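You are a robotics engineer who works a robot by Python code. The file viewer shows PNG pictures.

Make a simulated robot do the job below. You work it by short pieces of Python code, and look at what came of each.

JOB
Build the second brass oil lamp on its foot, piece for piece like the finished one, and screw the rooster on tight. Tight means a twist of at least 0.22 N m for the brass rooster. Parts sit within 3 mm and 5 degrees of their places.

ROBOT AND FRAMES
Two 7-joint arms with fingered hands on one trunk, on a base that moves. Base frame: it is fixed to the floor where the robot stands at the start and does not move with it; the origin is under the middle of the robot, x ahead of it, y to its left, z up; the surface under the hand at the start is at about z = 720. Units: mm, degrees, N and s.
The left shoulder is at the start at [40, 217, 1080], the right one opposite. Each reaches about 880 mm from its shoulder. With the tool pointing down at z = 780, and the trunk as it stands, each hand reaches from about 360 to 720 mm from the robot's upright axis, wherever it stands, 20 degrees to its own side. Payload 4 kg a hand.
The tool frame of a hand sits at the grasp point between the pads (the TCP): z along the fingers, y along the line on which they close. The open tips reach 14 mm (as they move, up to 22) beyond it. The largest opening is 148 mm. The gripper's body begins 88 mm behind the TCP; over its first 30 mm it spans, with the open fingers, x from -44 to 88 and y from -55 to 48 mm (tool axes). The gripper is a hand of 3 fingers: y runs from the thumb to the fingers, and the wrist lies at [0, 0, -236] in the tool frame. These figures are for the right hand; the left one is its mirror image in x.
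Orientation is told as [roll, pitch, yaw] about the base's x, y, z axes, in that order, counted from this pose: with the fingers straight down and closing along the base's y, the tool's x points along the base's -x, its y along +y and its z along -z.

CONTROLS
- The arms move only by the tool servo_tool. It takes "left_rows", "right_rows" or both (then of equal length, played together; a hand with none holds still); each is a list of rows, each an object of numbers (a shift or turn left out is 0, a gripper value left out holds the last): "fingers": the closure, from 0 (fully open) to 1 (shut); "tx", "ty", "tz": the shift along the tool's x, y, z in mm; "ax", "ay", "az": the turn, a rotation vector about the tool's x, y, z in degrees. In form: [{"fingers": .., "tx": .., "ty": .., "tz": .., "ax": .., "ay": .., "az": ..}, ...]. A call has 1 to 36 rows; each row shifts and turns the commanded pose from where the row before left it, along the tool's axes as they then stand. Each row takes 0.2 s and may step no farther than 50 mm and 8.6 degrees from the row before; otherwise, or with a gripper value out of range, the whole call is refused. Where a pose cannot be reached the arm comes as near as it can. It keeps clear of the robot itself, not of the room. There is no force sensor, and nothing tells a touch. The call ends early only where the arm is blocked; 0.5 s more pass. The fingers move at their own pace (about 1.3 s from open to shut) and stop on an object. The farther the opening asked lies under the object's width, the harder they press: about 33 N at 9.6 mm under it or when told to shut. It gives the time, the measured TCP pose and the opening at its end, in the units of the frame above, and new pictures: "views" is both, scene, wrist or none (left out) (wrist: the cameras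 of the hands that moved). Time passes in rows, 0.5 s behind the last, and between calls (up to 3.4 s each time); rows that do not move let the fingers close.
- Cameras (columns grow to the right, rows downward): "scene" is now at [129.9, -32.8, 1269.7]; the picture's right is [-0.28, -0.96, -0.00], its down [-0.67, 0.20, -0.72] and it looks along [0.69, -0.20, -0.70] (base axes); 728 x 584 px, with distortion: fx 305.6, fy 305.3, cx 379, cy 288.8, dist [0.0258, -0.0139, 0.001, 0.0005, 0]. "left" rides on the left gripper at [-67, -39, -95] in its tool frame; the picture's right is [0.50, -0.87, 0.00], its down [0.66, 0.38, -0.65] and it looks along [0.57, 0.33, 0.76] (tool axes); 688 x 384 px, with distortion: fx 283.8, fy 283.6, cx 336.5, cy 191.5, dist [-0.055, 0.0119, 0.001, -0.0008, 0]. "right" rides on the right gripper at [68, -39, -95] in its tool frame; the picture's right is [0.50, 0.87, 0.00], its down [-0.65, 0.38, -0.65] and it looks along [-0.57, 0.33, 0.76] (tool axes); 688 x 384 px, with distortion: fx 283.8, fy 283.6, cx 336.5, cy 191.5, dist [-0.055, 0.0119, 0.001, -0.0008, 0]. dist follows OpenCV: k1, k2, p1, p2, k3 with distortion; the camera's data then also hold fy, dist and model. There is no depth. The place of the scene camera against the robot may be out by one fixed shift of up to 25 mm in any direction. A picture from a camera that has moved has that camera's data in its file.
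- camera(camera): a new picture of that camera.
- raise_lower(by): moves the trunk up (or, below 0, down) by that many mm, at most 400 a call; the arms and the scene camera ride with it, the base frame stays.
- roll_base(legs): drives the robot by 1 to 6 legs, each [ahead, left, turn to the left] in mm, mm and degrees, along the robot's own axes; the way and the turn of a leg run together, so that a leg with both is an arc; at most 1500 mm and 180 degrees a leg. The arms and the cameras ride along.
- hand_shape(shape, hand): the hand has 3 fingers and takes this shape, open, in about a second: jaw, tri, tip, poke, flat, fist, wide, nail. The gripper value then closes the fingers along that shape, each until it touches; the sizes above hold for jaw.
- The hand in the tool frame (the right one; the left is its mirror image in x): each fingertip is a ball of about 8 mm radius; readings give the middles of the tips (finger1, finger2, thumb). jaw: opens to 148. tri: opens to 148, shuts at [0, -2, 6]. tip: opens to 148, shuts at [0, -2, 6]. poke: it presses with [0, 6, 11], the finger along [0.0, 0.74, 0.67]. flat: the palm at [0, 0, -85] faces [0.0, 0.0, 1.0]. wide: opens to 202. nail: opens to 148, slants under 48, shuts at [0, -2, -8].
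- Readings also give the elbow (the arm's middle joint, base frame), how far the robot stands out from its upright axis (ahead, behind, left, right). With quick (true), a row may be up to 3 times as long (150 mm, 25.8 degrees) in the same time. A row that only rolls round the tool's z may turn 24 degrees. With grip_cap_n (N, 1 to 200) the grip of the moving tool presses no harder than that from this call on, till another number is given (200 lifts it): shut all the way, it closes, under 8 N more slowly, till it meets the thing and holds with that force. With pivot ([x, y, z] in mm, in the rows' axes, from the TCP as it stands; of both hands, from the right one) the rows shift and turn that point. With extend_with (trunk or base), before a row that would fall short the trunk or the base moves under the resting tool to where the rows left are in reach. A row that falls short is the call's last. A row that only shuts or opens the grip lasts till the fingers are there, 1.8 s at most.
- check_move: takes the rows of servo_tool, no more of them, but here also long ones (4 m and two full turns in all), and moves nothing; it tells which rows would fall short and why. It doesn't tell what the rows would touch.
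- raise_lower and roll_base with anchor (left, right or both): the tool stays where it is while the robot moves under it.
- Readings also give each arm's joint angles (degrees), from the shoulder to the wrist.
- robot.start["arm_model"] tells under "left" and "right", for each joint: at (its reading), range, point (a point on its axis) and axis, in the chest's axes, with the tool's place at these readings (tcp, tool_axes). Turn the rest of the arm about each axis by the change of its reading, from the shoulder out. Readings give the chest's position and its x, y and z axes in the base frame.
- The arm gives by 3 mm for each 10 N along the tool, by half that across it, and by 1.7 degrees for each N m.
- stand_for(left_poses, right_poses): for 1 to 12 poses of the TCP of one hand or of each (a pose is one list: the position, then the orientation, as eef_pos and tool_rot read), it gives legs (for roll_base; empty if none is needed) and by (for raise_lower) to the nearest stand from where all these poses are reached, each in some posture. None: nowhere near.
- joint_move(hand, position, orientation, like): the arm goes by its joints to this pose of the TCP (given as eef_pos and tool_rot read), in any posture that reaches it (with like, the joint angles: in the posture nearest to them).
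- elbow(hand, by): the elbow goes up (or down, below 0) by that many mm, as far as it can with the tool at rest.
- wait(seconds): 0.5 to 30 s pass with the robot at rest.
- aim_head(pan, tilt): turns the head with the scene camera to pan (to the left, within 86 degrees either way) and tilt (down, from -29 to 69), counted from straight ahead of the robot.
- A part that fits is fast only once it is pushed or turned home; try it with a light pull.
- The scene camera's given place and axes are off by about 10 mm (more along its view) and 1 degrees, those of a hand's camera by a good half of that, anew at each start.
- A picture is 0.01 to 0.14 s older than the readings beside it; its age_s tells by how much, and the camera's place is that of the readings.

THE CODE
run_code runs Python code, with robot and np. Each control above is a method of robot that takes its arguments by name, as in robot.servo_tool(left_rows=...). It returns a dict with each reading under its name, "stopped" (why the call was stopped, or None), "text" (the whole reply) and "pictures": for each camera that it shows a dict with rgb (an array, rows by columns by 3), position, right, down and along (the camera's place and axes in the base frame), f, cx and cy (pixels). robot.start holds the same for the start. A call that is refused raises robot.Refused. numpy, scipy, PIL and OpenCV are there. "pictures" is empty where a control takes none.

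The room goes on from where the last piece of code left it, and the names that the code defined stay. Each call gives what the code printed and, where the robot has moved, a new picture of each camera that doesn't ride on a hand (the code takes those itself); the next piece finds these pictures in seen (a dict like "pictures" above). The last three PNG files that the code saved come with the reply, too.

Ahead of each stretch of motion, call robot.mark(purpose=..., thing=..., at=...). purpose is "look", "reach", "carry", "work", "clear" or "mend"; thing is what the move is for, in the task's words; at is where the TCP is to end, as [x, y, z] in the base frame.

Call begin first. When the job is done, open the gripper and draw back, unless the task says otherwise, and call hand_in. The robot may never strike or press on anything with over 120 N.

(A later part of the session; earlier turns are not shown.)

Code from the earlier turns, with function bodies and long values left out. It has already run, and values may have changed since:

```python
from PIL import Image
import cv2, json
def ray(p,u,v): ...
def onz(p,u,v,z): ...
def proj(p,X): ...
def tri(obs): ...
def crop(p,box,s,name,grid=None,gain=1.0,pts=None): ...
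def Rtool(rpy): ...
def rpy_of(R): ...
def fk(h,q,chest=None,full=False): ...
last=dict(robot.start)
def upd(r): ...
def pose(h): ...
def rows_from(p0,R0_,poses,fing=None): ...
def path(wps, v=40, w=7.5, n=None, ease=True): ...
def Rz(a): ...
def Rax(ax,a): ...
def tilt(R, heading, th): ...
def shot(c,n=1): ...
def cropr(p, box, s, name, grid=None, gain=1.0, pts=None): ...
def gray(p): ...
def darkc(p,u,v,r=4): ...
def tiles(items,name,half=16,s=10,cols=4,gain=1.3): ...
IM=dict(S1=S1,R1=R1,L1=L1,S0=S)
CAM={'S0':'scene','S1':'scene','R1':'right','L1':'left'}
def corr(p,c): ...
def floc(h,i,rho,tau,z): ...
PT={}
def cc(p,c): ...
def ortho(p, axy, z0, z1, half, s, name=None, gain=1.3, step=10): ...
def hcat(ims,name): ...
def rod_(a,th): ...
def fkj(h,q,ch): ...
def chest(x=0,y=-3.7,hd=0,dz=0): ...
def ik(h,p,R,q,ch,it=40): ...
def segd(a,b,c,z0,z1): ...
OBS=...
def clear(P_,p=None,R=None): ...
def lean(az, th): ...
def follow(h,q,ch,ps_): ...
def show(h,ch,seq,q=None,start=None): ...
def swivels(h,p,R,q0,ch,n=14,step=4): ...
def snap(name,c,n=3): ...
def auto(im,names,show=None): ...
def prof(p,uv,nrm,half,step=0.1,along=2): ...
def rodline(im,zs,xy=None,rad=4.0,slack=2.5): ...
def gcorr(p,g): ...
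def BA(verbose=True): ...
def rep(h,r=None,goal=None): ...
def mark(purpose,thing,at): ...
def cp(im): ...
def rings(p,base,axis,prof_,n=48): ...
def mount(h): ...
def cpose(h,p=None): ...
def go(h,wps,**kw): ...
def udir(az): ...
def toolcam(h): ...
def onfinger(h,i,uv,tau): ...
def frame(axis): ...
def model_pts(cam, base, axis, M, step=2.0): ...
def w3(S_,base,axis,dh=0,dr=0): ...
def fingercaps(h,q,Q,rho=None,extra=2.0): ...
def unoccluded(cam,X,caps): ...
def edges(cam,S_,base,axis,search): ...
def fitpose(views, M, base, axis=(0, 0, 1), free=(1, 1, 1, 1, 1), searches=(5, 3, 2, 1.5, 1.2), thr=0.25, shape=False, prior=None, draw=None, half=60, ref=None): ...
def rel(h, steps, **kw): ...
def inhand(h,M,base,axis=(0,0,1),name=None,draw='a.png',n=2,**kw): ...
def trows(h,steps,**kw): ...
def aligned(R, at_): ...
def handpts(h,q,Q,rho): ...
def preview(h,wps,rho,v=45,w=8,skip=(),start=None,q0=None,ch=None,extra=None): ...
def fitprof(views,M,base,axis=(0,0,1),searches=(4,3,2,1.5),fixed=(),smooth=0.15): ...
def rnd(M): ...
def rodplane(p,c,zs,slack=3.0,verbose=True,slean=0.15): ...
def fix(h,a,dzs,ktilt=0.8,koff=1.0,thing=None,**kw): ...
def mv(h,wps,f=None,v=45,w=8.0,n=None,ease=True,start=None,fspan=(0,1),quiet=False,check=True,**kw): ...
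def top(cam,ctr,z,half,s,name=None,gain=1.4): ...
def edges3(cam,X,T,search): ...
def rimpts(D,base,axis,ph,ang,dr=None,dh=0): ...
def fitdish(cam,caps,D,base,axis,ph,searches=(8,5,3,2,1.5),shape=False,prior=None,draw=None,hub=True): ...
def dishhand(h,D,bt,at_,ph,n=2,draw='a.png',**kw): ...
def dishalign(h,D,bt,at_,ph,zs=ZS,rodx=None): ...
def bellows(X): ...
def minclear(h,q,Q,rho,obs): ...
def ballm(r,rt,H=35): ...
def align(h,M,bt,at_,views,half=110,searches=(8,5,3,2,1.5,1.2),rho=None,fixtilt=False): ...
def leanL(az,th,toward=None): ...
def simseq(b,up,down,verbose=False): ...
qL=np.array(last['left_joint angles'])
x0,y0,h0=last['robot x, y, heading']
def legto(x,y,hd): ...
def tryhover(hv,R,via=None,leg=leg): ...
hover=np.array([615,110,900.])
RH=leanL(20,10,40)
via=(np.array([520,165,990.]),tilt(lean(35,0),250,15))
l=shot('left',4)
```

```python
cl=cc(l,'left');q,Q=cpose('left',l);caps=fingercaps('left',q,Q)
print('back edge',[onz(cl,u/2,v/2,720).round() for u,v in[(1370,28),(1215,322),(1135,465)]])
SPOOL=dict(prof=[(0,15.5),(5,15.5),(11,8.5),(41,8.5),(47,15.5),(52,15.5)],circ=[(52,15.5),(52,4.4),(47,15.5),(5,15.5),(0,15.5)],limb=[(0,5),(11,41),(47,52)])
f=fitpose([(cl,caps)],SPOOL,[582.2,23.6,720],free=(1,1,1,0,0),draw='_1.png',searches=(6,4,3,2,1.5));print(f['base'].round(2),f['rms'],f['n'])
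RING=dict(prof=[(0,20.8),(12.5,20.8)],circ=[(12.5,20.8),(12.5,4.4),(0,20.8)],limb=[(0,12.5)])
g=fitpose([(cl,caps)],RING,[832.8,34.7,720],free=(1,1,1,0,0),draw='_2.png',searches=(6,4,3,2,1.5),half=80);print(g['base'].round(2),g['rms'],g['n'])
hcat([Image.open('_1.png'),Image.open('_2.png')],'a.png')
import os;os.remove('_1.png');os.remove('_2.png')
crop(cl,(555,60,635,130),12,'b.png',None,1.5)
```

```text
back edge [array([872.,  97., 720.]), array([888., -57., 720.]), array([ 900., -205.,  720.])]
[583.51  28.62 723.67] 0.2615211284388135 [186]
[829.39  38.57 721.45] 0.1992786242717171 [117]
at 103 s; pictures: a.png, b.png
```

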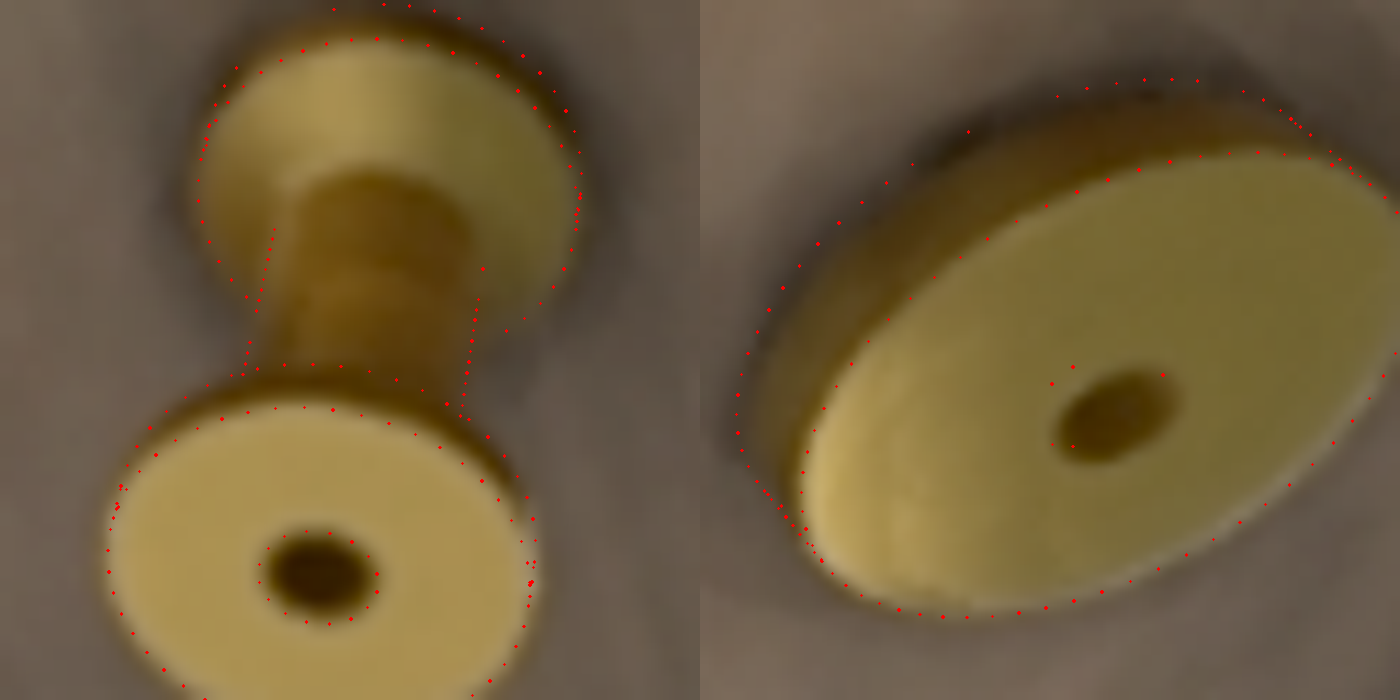

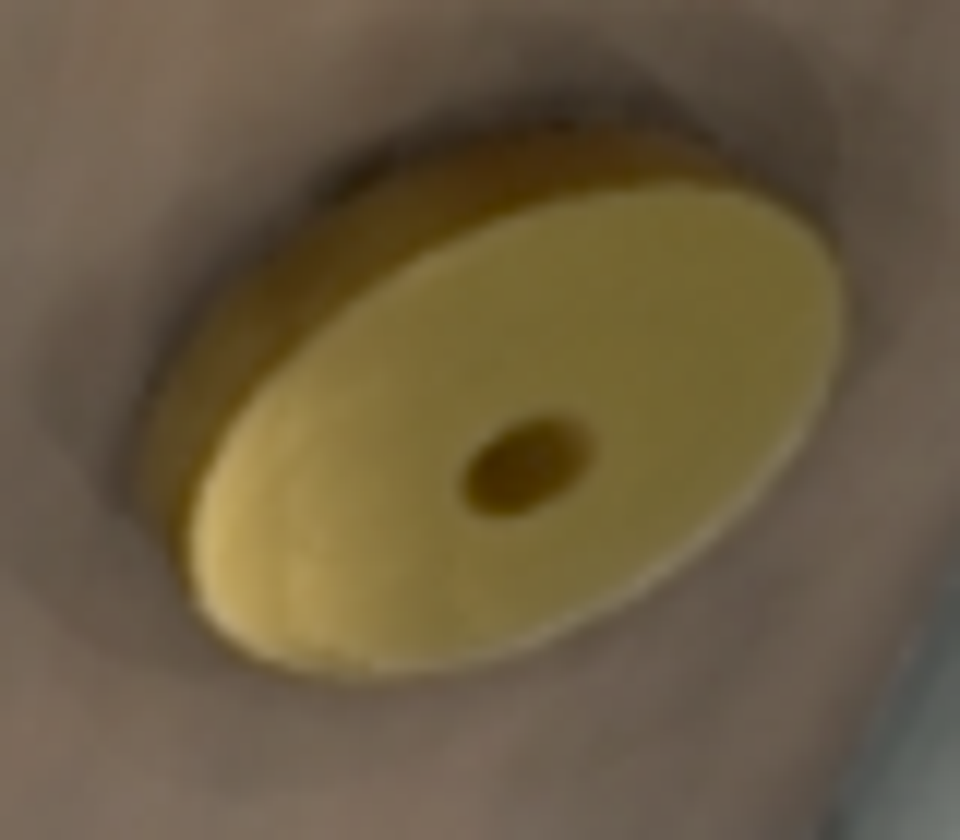

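```python
print({k:(CAM.get(k),np.round(v['position']).tolist()) for k,v in IM.items()})
s=shot('scene',4);IM['S_h1']=s;CAM['S_h1']='scene';CAM['Lside']='left';CAM['L_h1']='left'
a=crop(IM['Lside'],(300,100,400,240),6,None,10,1.3);b=crop(s,(470,20,620,260),3.5,None,10,1.3);c=crop(l,(440,0,688,384),2.2,None,20,1.5);hcat([a,b,c],'a.png')
```

```text
{'S1': ('scene', [129.0, -32.0, 1270.0]), 'R1': ('right', [275.0, -333.0, 1080.0]), 'L1': ('left', [328.0, 331.0, 978.0]), 'S0': ('scene', [130.0, -33.0, 1270.0]), 'S2': ('scene', [166.0, -132.0, 1270.0]), 'R2': ('right', [349.0, -412.0, 1081.0]), 'L2': ('left', [327.0, 336.0, 977.0]), 'R3': ('right', [581.0, -398.0, 859.0]), 'S3': ('scene', [166.0, -132.0, 1270.0]), 'R4': ('right', [581.0, -403.0, 812.0]), '_t': ('scene', [166.0, -132.0, 1273.0]), 'R6': ('right', [464.0, -289.0, 1125.0]), 'Lside': (None, [327.0, 337.0, 977.0]), 'L_h1': (None, [641.0, 197.0, 984.0])}
at 103 s; pictures: a.png
```

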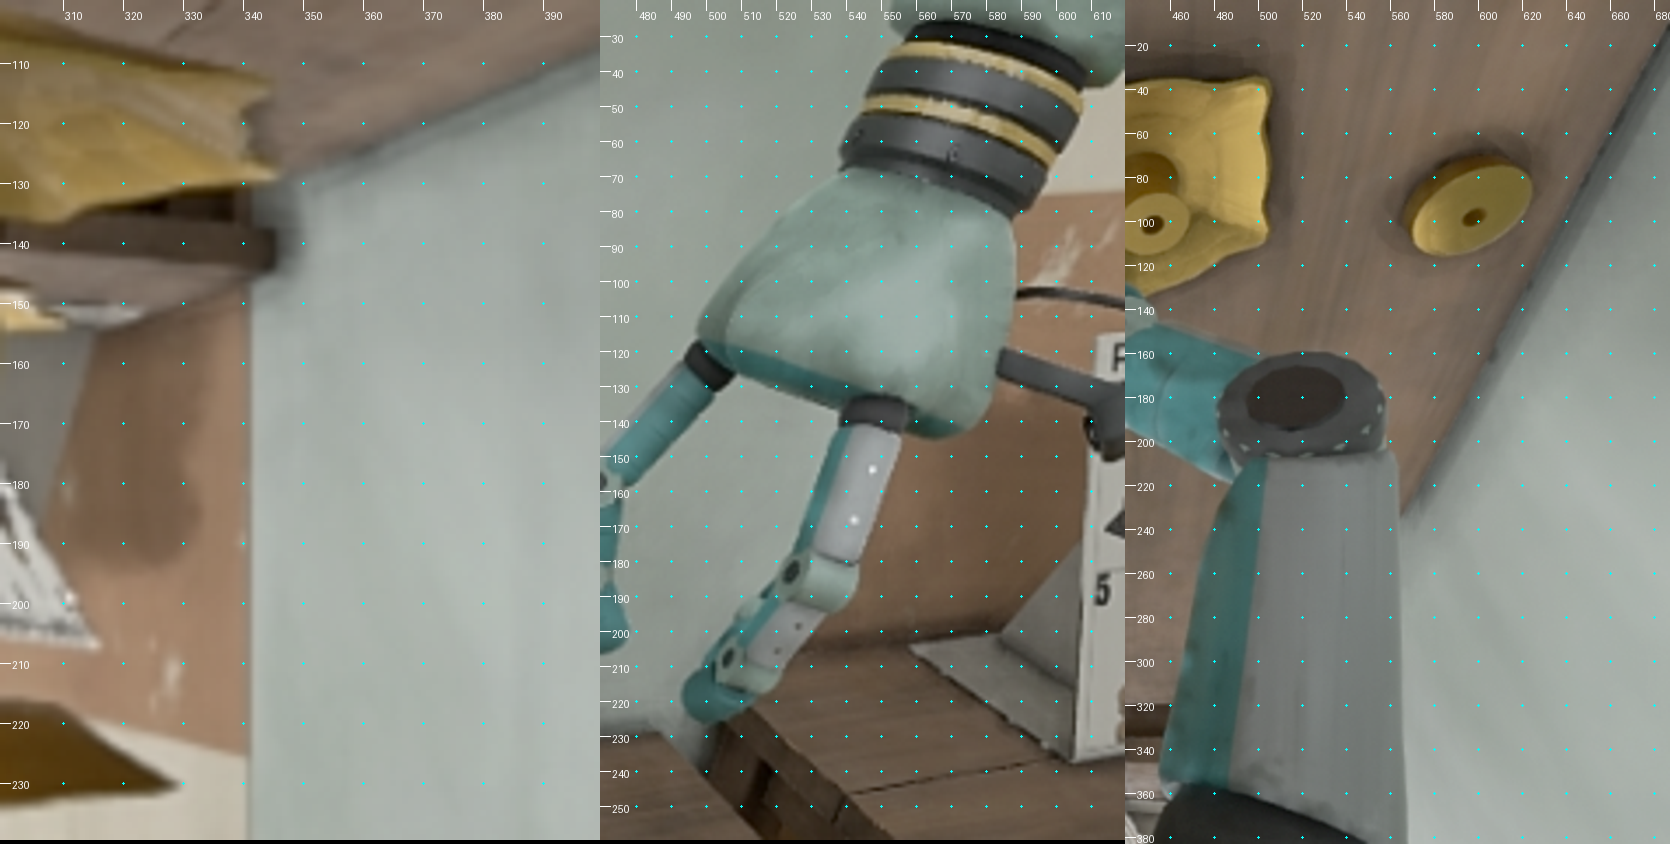

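```python
def wallimg(cam,off,ys=(-550,300),zs=(760,1100),st=3,slope=-0.093):
    Y,Z=np.meshgrid(np.arange(ys[1],ys[0],-st),np.arange(zs[1],zs[0],-st));X=878+off+slope*(Y-35)
    P_=np.stack([X,Y,Z],-1).reshape(-1,3).astype(float);uv=proj(cam,P_);front=((P_-cam['position'])@cam['along'])>30;uv[~front]=-10
    uv=uv.reshape(*Y.shape,2).astype(np.float32);return cv2.remap(cam['rgb'],uv[...,0],uv[...,1],cv2.INTER_LINEAR)
names=['S0','S_h1','Lside','L_h1','R3','R6']
ims=[np.clip((wallimg(cc(IM[n],CAM[n]),10,ys=(-800,400),zs=(700,1100),st=2).astype(float)-100)*2.5,0,255).astype(np.uint8) for n in names]
Image.fromarray(np.vstack([np.hstack(ims[0:2]),np.hstack(ims[2:4]),np.hstack(ims[4:6])])).save('a.png')
```

```text
at 103 s; pictures: a.png
```

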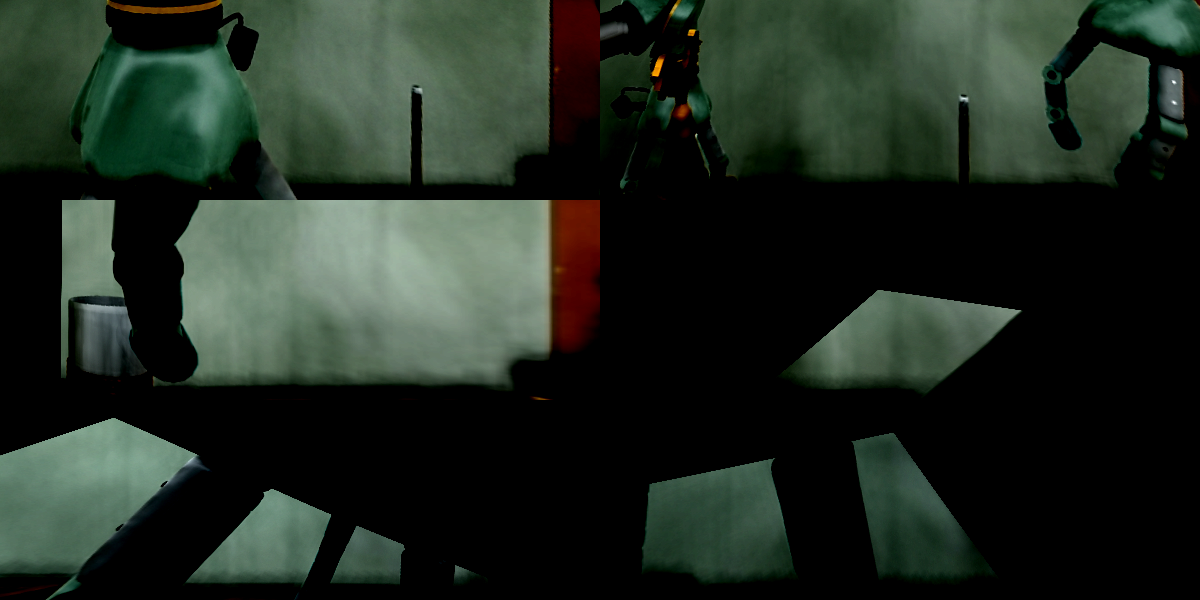

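```python
from scipy.ndimage import gaussian_filter,binary_erosion
def hp(cam,off):
    im=wallimg(cam,off,ys=(-300,200),zs=(770,1000),st=2).astype(float);g=im[...,1]
    m=(g>95)&(abs(im[...,0]/(g+1)-0.93)<0.08)&(im[...,2]/(g+1)>0.85);m=binary_erosion(m,iterations=5).astype(float)
    lg=np.log(g+1);a=gaussian_filter(lg*m,(4,1.5))/(gaussian_filter(m,(4,1.5))+1e-6);b=gaussian_filter(lg*m,10)/(gaussian_filter(m,10)+1e-6)
    return np.clip(a-b,-.03,.03)*m,m
cams={n:cc(IM[n],CAM[n]) for n in names}
for pr in [('Lside','R3'),('Lside','R6'),('L_h1','R3'),('L_h1','R6'),('L_h1','S_h1'),('Lside','S_h1'),('R3','S_h1')]:
    o=[]
    for off in range(-10,41,5):
        a,m=hp(cams[pr[0]],off);b,n=hp(cams[pr[1]],off);k=(m*n)>0;o.append(np.corrcoef(a[k],b[k])[0,1] if k.sum()>200 else np.nan)
    print(pr,np.round(o,2))
print(list(range(-10,41,5)))
print('edge',[ (onz(cams['L_h1'],u,v,720)).round(1) for u,v in[(682,15),(645,87),(607,155),(572,220)]])
```

```text
('Lside', 'R3') [ 0.    0.07  0.16  0.28  0.28  0.18  0.08  0.   -0.08 -0.12 -0.08]
('Lside', 'R6') [-0.11  0.13  0.38  0.5   0.46  0.34  0.2   0.04 -0.11 -0.14 -0.13]
('L_h1', 'R3') [-0.38 -0.29  0.21  0.82  0.65  0.08 -0.21 -0.13  0.08  0.2   0.36]
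('L_h1', 'R6') [-0.39 -0.19  0.4   0.9   0.82  0.34 -0.11 -0.25 -0.18 -0.04  0.15]
('L_h1', 'S_h1') [-0.08  0.14  0.48  0.77  0.74  0.39  0.   -0.22 -0.25 -0.16 -0.01]
('Lside', 'S_h1') [0.13 0.32 0.51 0.63 0.62 0.51 0.33 0.19 0.1  0.06 0.03]
('R3', 'S_h1') [-0.04  0.03  0.15  0.25  0.29  0.3   0.27  0.23  0.19  0.15  0.1 ]
[-10, -5, 0, 5, 10, 15, 20, 25, 30, 35, 40]
edge [array([870.5,  96.9, 720. ]), array([877.5,  36. , 720. ]), array([882.9, -47.9, 720. ]), array([ 893.5, -172.5,  720. ])]
at 103 s; pictures: none, as the robot has not moved
```

```python
WALL=lambda X:(885-0.093*(np.atleast_2d(X)[:,1]-35)-np.atleast_2d(X)[:,0])*0.9957
a=crop(IM['S0'],(0,200,728,584),2,None,None,1.8);b=crop(l,(0,0,344,192),4,None,20,1.8)
a.save('a.png');b.save('b.png')
crop(IM['R1'],(0,0,688,384),2,'c.png',None,1.6)
```

```text
at 103 s; pictures: a.png, b.png, c.png
```

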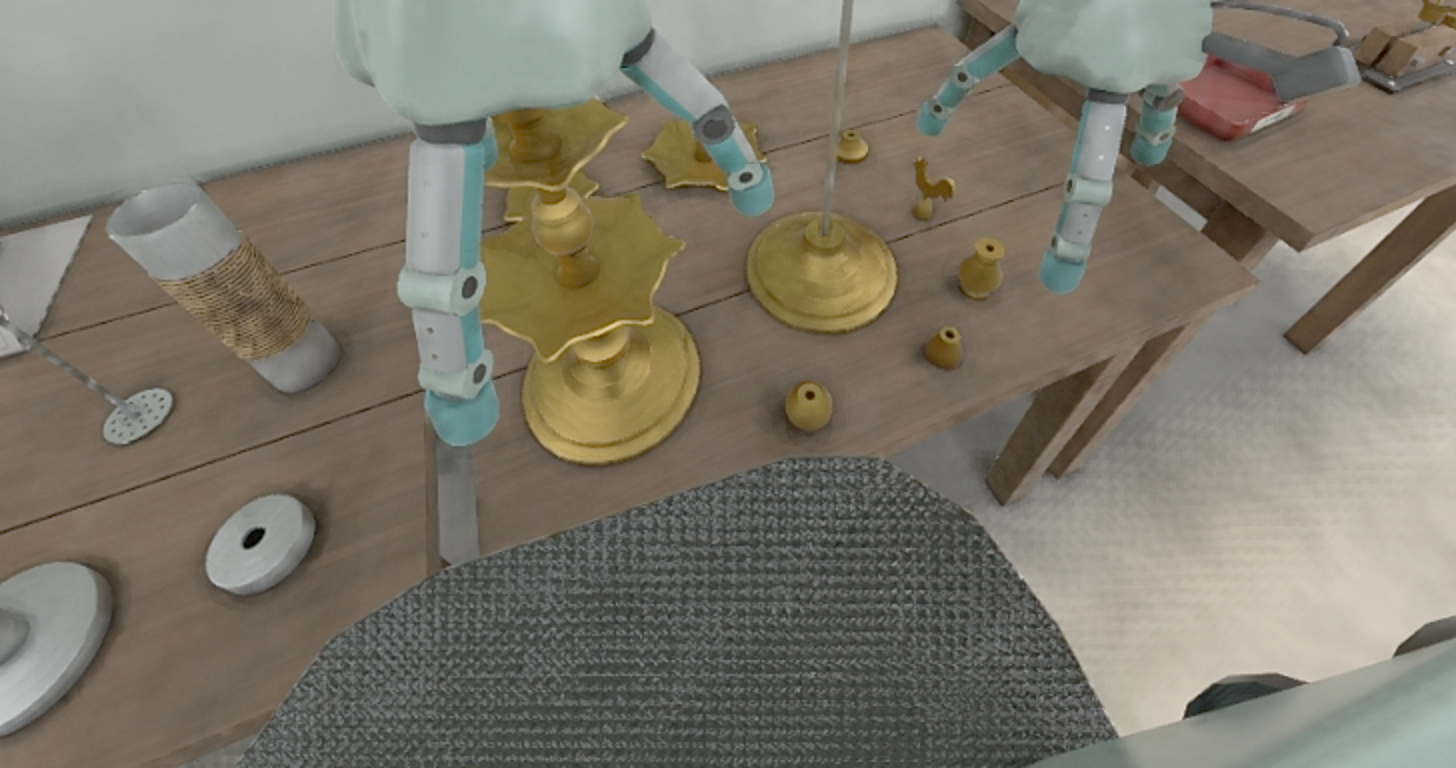

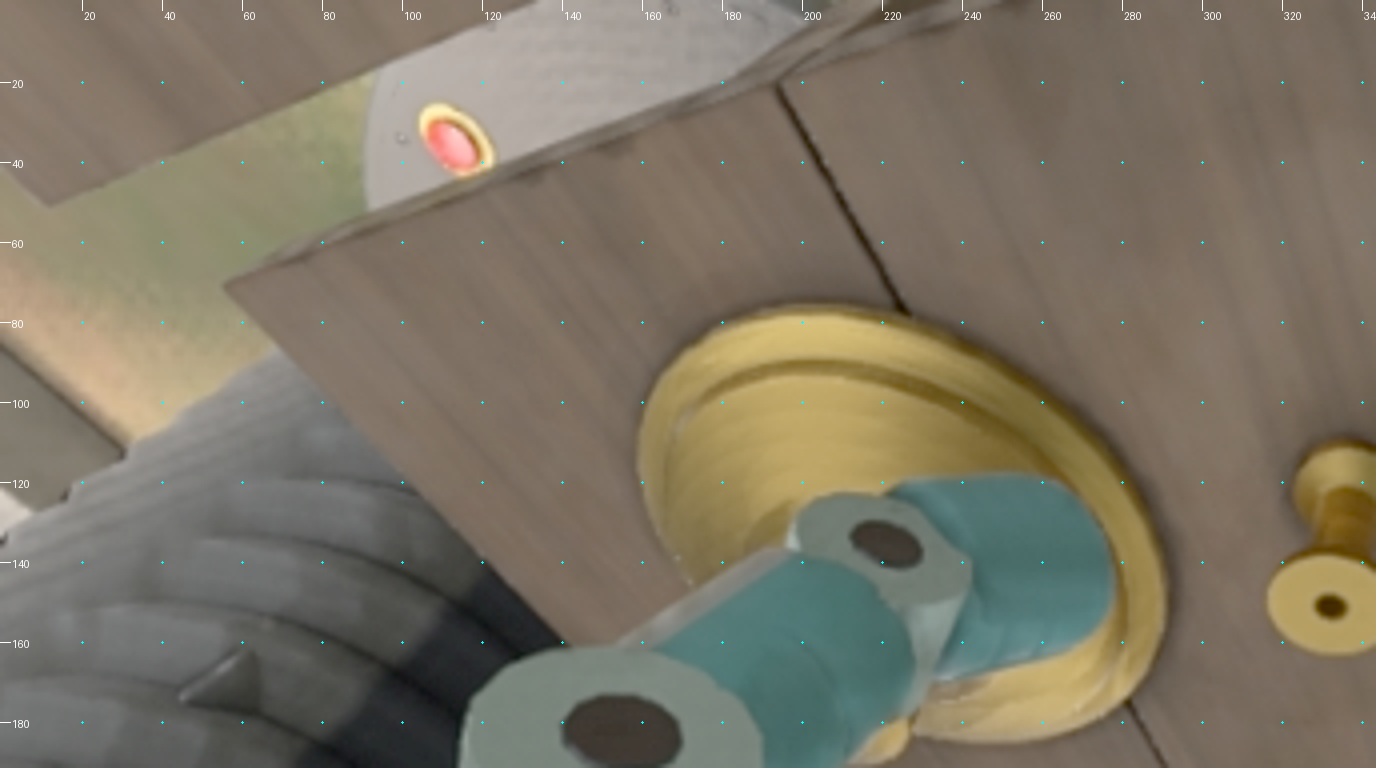

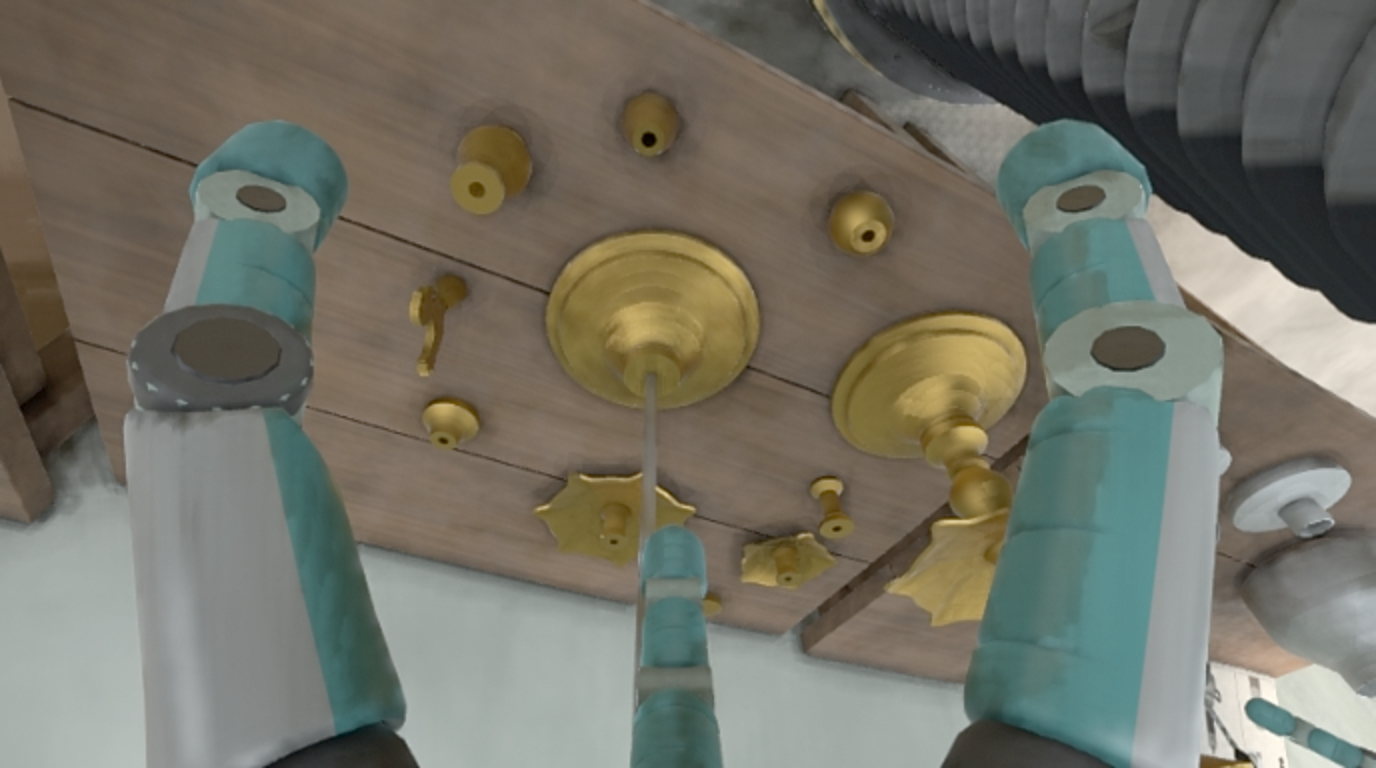

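```python
c1=cc(IM['R1'],'right')
print('feet',[onz(c1,u/2,v/2,0).round() for u,v in[(840,100),(852,90),(905,128),(915,121)]])
for z in(150,250,300): print(z,'rim R1',[np.hypot(*(onz(c1,u/2,v/2,z)[:2]-[3,-1])).round() for u,v in[(815,5),(850,50),(890,82),(950,103)]],'rim L',[(onz(cl,u,v,z)[:2]).round() for u,v in[(93,18),(90,35),(92,52)]])
# reach for the ring with the thumb away from the wall
qs=np.array([92,105,-82,112,-117,117,57.])
for b in[(18,150,-68),(10,150,-72),(10,120,-72),(15,110,-65)]:
  for dz in(-60,-120,-180):
    ch=chest(*b,dz);cur=fkj('left',qs,ch)[:2]
    o=follow('left',qs,ch,path([cur,(np.array([700,60,850.]),lean(282,0)),(np.array([800,40,790.]),lean(200,3)),(np.array([831,36,735.]),lean(185,3))],ease=False))
    print(b,dz,o[-1][0].round(),round(o[-1][1],1),clear(o[-1][2]),o[-1][2][3].round(),WALL(o[-1][2][4:]).round())
```

```text
feet [array([343.,  65.,   0.]), array([319.,  73.,   0.]), array([319., 202.,   0.]), array([300., 209.,   0.])]
150 rim R1 [np.float64(271.0), np.float64(270.0), np.float64(278.0), np.float64(293.0)] rim L [array([-211.,  100.]), array([-263.,   61.]), array([-301.,   14.])]
250 rim R1 [np.float64(283.0), np.float64(275.0), np.float64(272.0), np.float64(270.0)] rim L [array([-109.,  113.]), array([-155.,   78.]), array([-189.,   36.])]
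300 rim R1 [np.float64(290.0), np.float64(279.0), np.float64(271.0), np.float64(262.0)] rim L [array([-58., 119.]), array([-101.,   86.]), array([-132.,   48.])]
(18, 150, -68) -60 [  73.   74.  -76.   52. -126.  101. -161.] 0.0 {'rod': 271, 'fin': 70, 'tube': 28} [602. 210. 991.] [186.  66.  63.]
(18, 150, -68) -120 [  77.   75.  -67.   53. -140.  116. -169.] 0.0 {'rod': 271, 'fin': 56, 'tube': -1} [603. 210. 944.] [185.  66.  63.]
(18, 150, -68) -180 [ -47.  112.   29.   51.  -99.   99. -163.] 0.0 {'rod': 271, 'fin': 48, 'tube': 19} [594. 200. 984.] [194.  66.  63.]
(10, 150, -72) -60 [  65.   79.  -67.   51. -126.  101. -163.] 0.0 {'rod': 271, 'fin': 59, 'tube': 33} [596. 203. 991.] [191.  66.  63.]
(10, 150, -72) -120 [  69.   79.  -58.   52. -141.  116. -171.] 0.0 {'rod': 271, 'fin': 46, 'tube': 5} [597. 203. 943.] [190.  66.  63.]
(10, 150, -72) -180 [ -40.  107.   26.   50. -105.  103. -166.] 0.0 {'rod': 270, 'fin': 38, 'tube': 19} [590. 196. 974.] [196.  66.  63.]
(10, 120, -72) -60 [  59.   84.  -64.   55. -123.   99. -163.] 0.0 {'rod': 271, 'fin': 43, 'tube': 40} [594. 199. 997.] [193.  66.  63.]
(10, 120, -72) -120 [  63.   84.  -54.   56. -137.  115. -171.] 0.0 {'rod': 262, 'fin': 35, 'tube': 11} [594. 200. 947.] [192.  66.  63.]
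(10, 120, -72) -180 [ -28.  103.   18.   54. -109.  104. -167.] 0.0 {'rod': 257, 'fin': 23, 'tube': 22} [589. 194. 970.] [197.  66.  63.]
(15, 110, -65) -60 [  72.   74.  -74.   53. -127.  101. -163.] 0.0 {'rod': 271, 'fin': 52, 'tube': 33} [595. 201. 990.] [192.  66.  63.]
(15, 110, -65) -120 [  77.   75.  -67.   54. -140.  116. -171.] 0.0 {'rod': 269, 'fin': 41, 'tube': 8} [596. 201. 944.] [191.  66.  63.]
(15, 110, -65) -180 [ -47.  112.   30.   52.  -99.   99. -166.] 0.0 {'rod': 264, 'fin': 32, 'tube': 30} [587. 191. 984.] [199.  66.  63.]
at 103 s; pictures: none, as the robot has not moved
```

```python
leg=legto(10,140,-70);print(leg)
mark('reach','spool-shaped piece of the lamp',pose('left')[0])
r=upd(robot.roll_base(legs=[leg],anchor='left'));print(r['text'][:600]);rep('left',r);print(last['robot x, y, heading'])
l=shot('left',4);IM['L_h2']=l;CAM['L_h2']='left';Image.fromarray(l['rgb']).resize((1376,768),Image.LANCZOS).save('l.png')
```

```text
[-166.59590887564784, 231.74194227957932, -77.7]
time: 115.0
left_eef_pos: [617.9, 88.6, 901.0]
left_tool_rot: [9.2, 3.6, 107.9]
left_opening: 58.5
left_shape: jaw
left_fingertips: [[-32.2, 18.9, 5.8], [33.4, 20.0, 6.5], [0.0, -38.9, 5.5]]
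left_joint angles: [93.8, 108.4, -82.0, 110.0, -119.0, 120.2, 51.6]
left_elbow: [543.9, 368.6, 1076.4]
right_eef_pos: [-122.7, -358.7, 1061.1]
right_tool_rot: [20.1, -0.1, -57.8]
right_opening: 45.1
right_shape: jaw
right_fingertips: [[26.2, 14.6, 6.3], [-25.9, 15.4, 4.8], [0.2, -30.1, 6.1]]
right_joint angles: [110.1, 58.0, -80.9, 95.6, -105.3, 131.1, 76.1]
right_elbow: [-394.7, -247.3, 1156.2]
trunk trav
t 115.0 stop None left [617.9  88.6 901. ] [9.2, 3.6, 107.9] open 58.5 tips [[-32.2, 18.9, 5.8], [33.4, 20.0, 6.5], [0.0, -38.9, 5.5]] q [93.8, 108.4, -82.0, 110.0, -119.0, 120.2, 51.6] elb [543.9, 368.6, 1076.4] chest [16.1, 142.6, 1079.5]
[11.8, 143.4, -71.6]
at 115 s; pictures: scene, l.png
```

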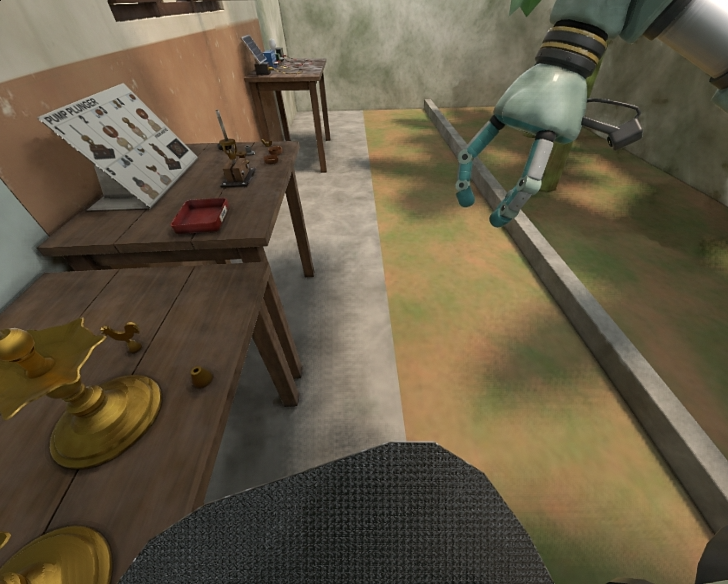

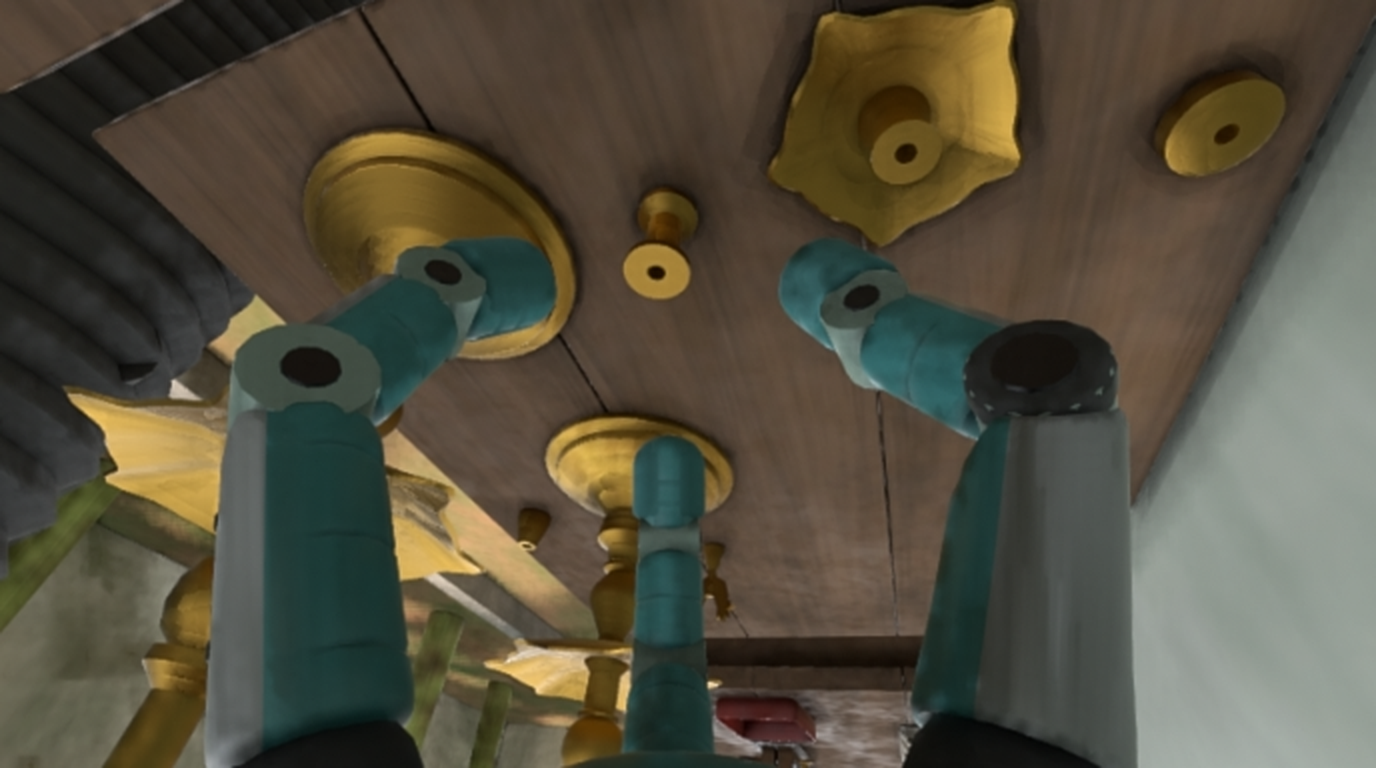

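```python
mark('look','the lamps and the loose pieces',pose('left')[0])
r=upd(robot.aim_head(pan=50,tilt=44))
s=shot('scene',4);IM['S_B0']=s;CAM['S_B0']='scene';cs=cc(s,'scene');print(s['position'],cs['position'])
pts=np.array([PT['tip'],[582.2,23.6,771.6],[696.6,56.6,755],[832.8,34.7,734],[365.3,-295.5,754],[439.1,16.7,1116]])
crop(cs,(100,60,660,500),2.6,'s.png',None,1.3,proj(cs,pts))
cl2=cc(l,'left');q,Q=cpose('left',l);caps=fingercaps('left',q,Q)
f=fitpose([(cl2,caps)],SPOOL,[583.5,28.6,723.6],free=(1,1,1,0,0),searches=(6,4,3,2,1.5));print(f['base'].round(2),f['rms'],f['n'])
g=fitpose([(cl2,caps)],RING,[829.4,38.6,721.4],free=(1,1,1,0,0),searches=(6,4,3,2,1.5),half=80);print(g['base'].round(2),g['rms'],g['n'])
```

```text
[ 124.2   80.9 1267. ] [ 109.05517058   84.61712265 1256.11871139]
[582.04  28.54 723.37] 0.29808054309749404 [188]
[828.11  39.13 720.47] 0.11212855063852803 [110]
at 117 s; pictures: scene, s.png
```

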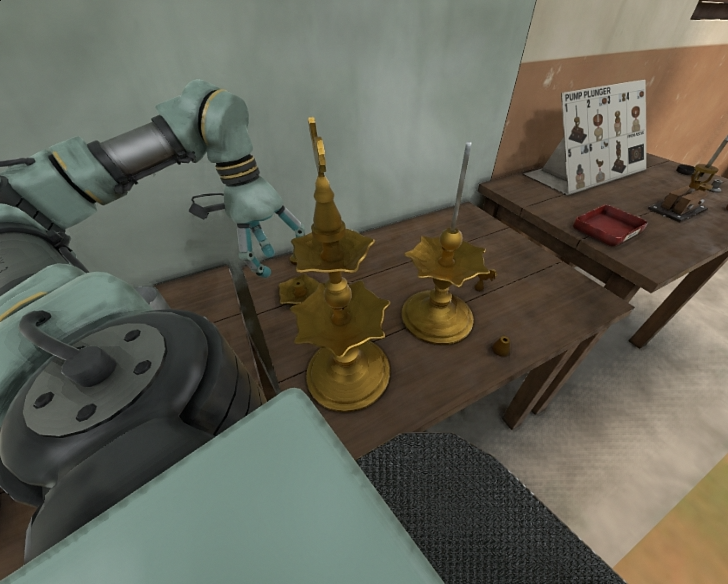

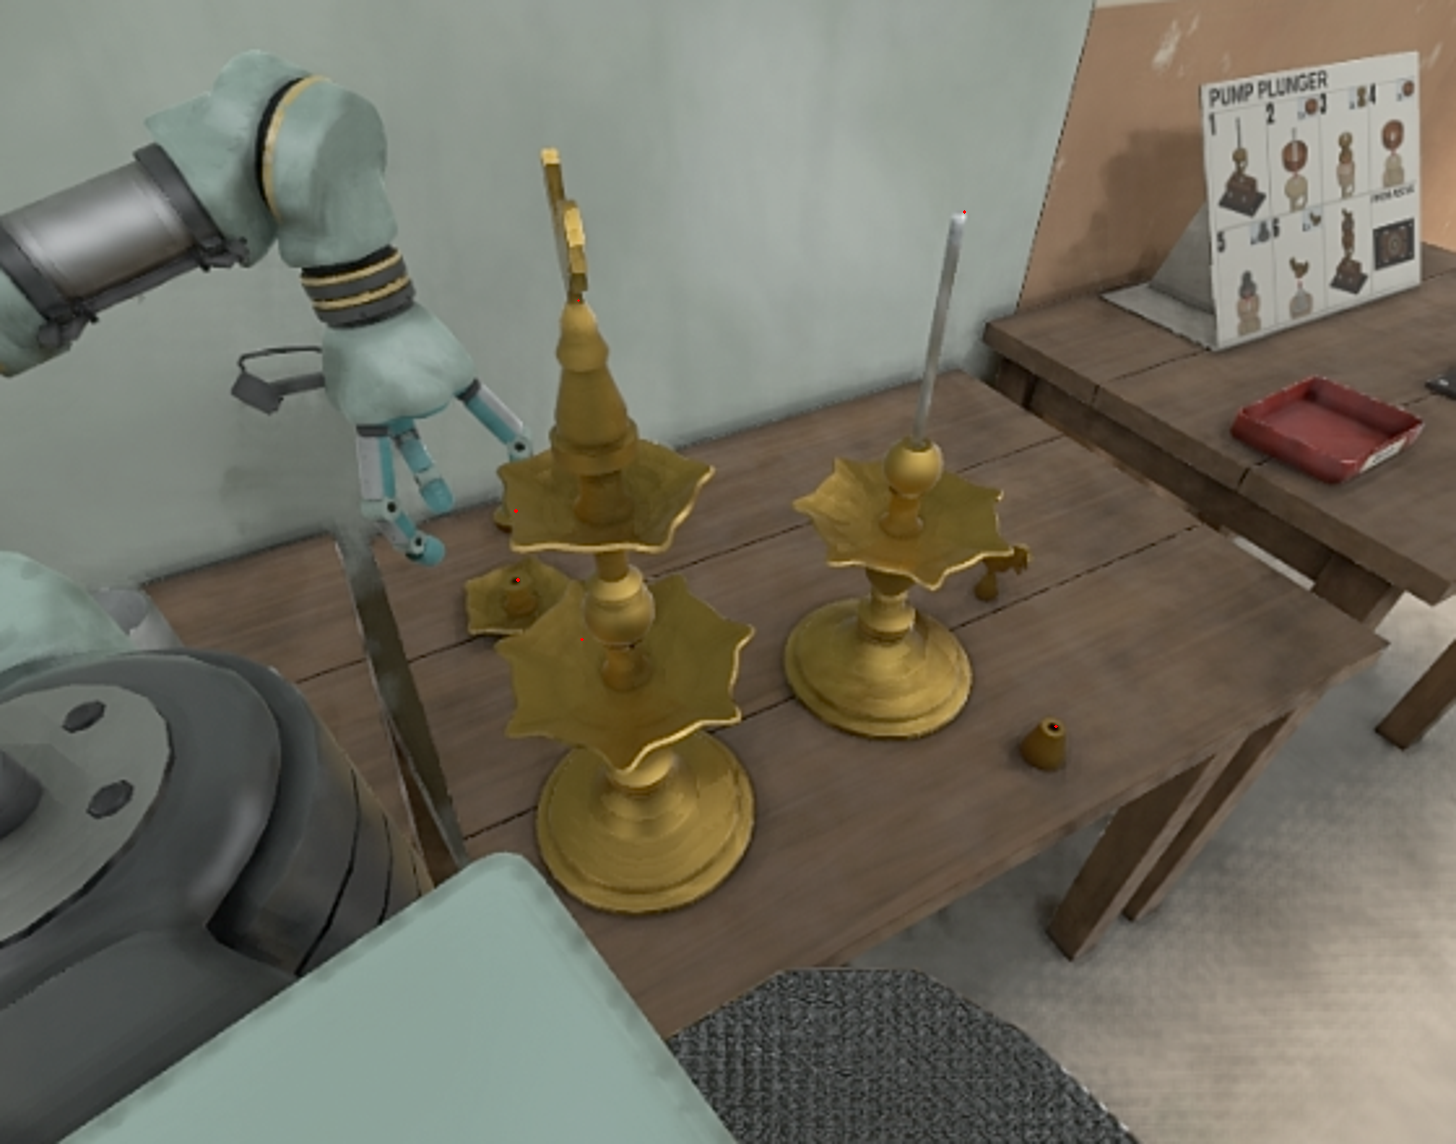

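```python
RS=leanL(5,7);SP=np.array([582.3,26.0,720.])
def gripat(base,h_,R): return np.array(base)+[0,0,h_]-R@np.array([0,0,6.])
G=gripat(SP,46,RS);pre=G-RS[:,2]*28
j=preview('left',[(np.array([603,52,845.]),leanL(10,8)),(pre,RS),(G,RS)],[37,33],v=25)
for th in(3,5,7,10): print(th,minclear('left',gripat(SP,46,leanL(5,th)),leanL(5,th),23,{'fin':OBS['fin']}))
```

```text
0 [615.  83. 891.] hand {} low 870 arm {} q [  94  107  -83  111 -119  119   53] e0
1 [611.  70. 874.] hand {} low 853 arm {} q [  94  105  -87  111 -119  116   54] e0
2 [606.  59. 856.] hand {} low 835 arm {} q [  93  102  -90  111 -118  113   56] e0
3 [600.  47. 838.] hand {} low 817 arm {} q [  93  100  -93  112 -118  109   57] e0
4 [593.  34. 821.] hand {'fin': 41, 'spool': 36} low 801 arm {'fin': 67} q [  92   98  -96  113 -117  104   60] e0
5 [587.  26. 802.] hand {'fin': 27, 'spool': 20, 'small': 32} low 782 arm {'fin': 60} q [  91   97  -99  113 -117   99   62] e0
6 [584.  26. 780.] hand {'fin': 23, 'spool': 6, 'small': 18} low 760 arm {'fin': 48} q [  90   96 -102  113 -116   94   65] e0
7 [583.  26. 772.] hand {'fin': 23, 'spool': 5, 'small': 15} low 752 arm {'fin': 43} q [  90   96 -103  113 -116   92   66] e0
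3 {'fin': 16, 'bel': 318, 'which': -18}
5 {'fin': 19, 'bel': 322, 'which': -18}
7 {'fin': 23, 'bel': 325, 'which': -18}
10 {'fin': 28, 'bel': 330, 'which': -52}
at 117 s; pictures: none, as the robot has not moved
```

```python
RS=leanL(5,5);G=gripat(SP,46,RS);pre=G-RS[:,2]*30
mark('reach','spool-shaped piece of the lamp',G)
r=go('left',[(np.array([603,52,848.]),leanL(10,7)),(pre,RS)],f=0.63,v=30)
fs=inhand('left',SPOOL,SP,free=(1,1,1,0,0),searches=(14,10,6,4,3,2,1.5),n=3,name='L_sp');IM['L_sp']=fs['p']
Image.fromarray(fs['p']['rgb']).resize((1376,768),Image.LANCZOS).save('l.png')
```

```text
t 118.5 stop None left [586.   25.1 803. ] [5.0, 0.0, 95.3] open 53.8 tips [[-29.9, 17.6, 6.2], [29.6, 17.0, 5.9], [0.0, -35.6, 6.1]] q [88.3, 97.4, -96.5, 115.4, -118.5, 98.6, 64.2] elb [571.0, 304.0, 1075.2] chest [16.3, 142.2, 1079.5]
  cam-pose [585.2  26.6 802.1] err [-0.3  0.4  0.3] [ 0.02 -0.01  0.2 ]
base [583.45  26.21 721.17] tilt [0. 0.] in tool [ 0.31 -5.28 80.8 ] [-4.000e-04  8.690e-02 -9.962e-01] sd [0.08 0.12 0.2 ] rms 0.41 [179]
at 118 s; pictures: scene, a.png, l.png
```

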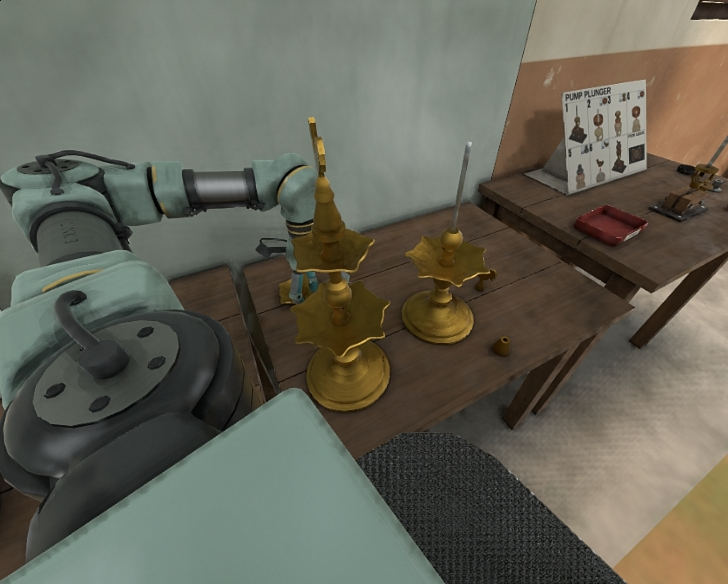

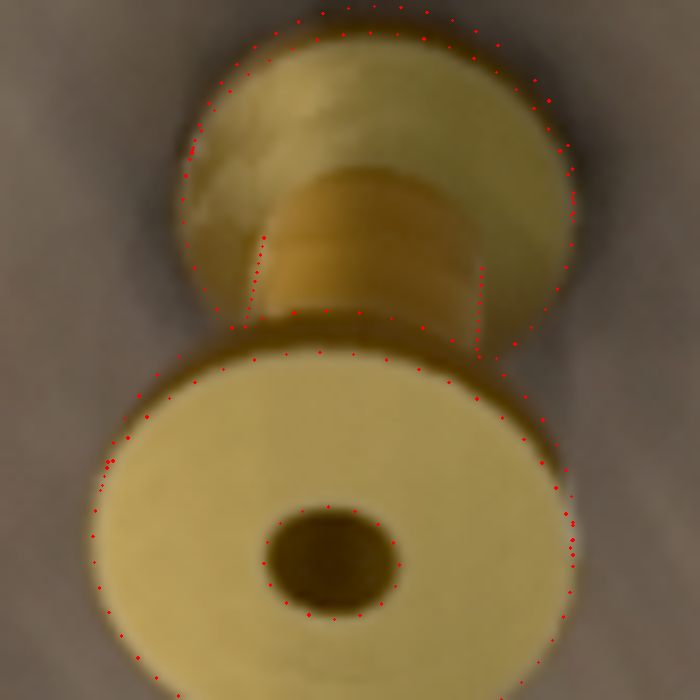

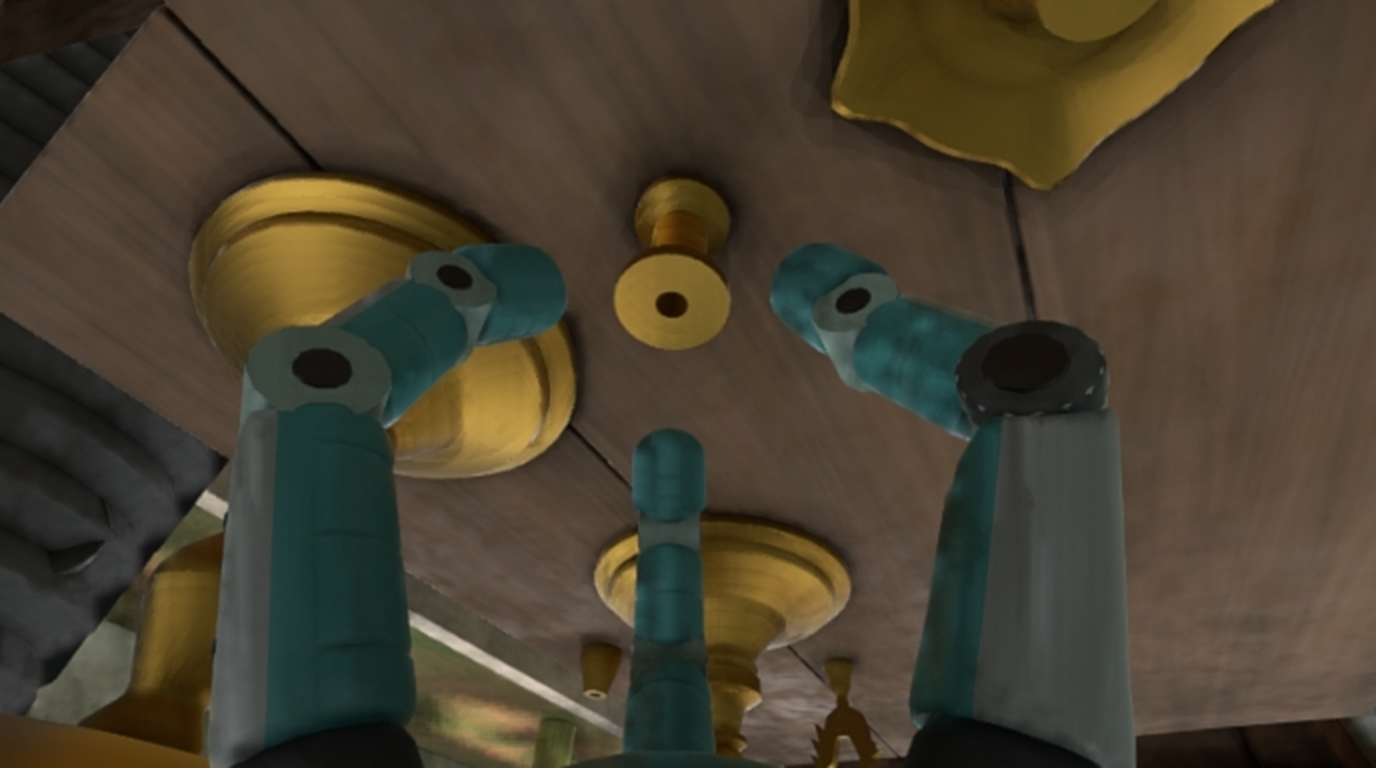

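```python
p=fs['p'];c=cc(p,'left');q,Q=cpose('left',p);caps=fingercaps('left',q,Q)
M=dict(prof=[(0,15.4),(3.5,15.4),(10,8.5),(42,8.5),(48,15.4),(52,15.4)],circ=[(52,15.4),(52,4.4),(48,15.4),(3.5,15.4),(10,8.5)],limb=[(11,41)])
f=fitpose([(c,caps)],M,[583.4,25.5,720],free=(1,1,0,0,0),searches=(4,3,2,1.5),shape=True,draw='a.png');print(f['base'].round(2),f['rms'],[(round(a,2),round(b,2)) for a,b in f['M']['circ']])
M2=dict(prof=M['prof'],circ=M['circ'],limb=M['limb'])
g=fitpose([(c,caps)],M2,[583.4,25.5,720],free=(1,1,1,0,0),searches=(4,3,2,1.5));print(g['base'].round(2),g['rms'])
ortho(cc(IM['Lside'],'left'),[582.5,25],712,785,30,12,'b.png',1.6,5)
```

```text
[583.06  25.64 720.  ] 0.10385677305213332 [(np.float64(52.0), np.float64(15.74)), (np.float64(52.04), np.float64(4.22)), (np.float64(45.98), np.float64(14.95)), (np.float64(5.95), np.float64(15.74)), (np.float64(13.69), np.float64(9.01))]
[584.2   27.45 722.98] 0.2635079234981675
at 118 s; pictures: a.png, b.png
```

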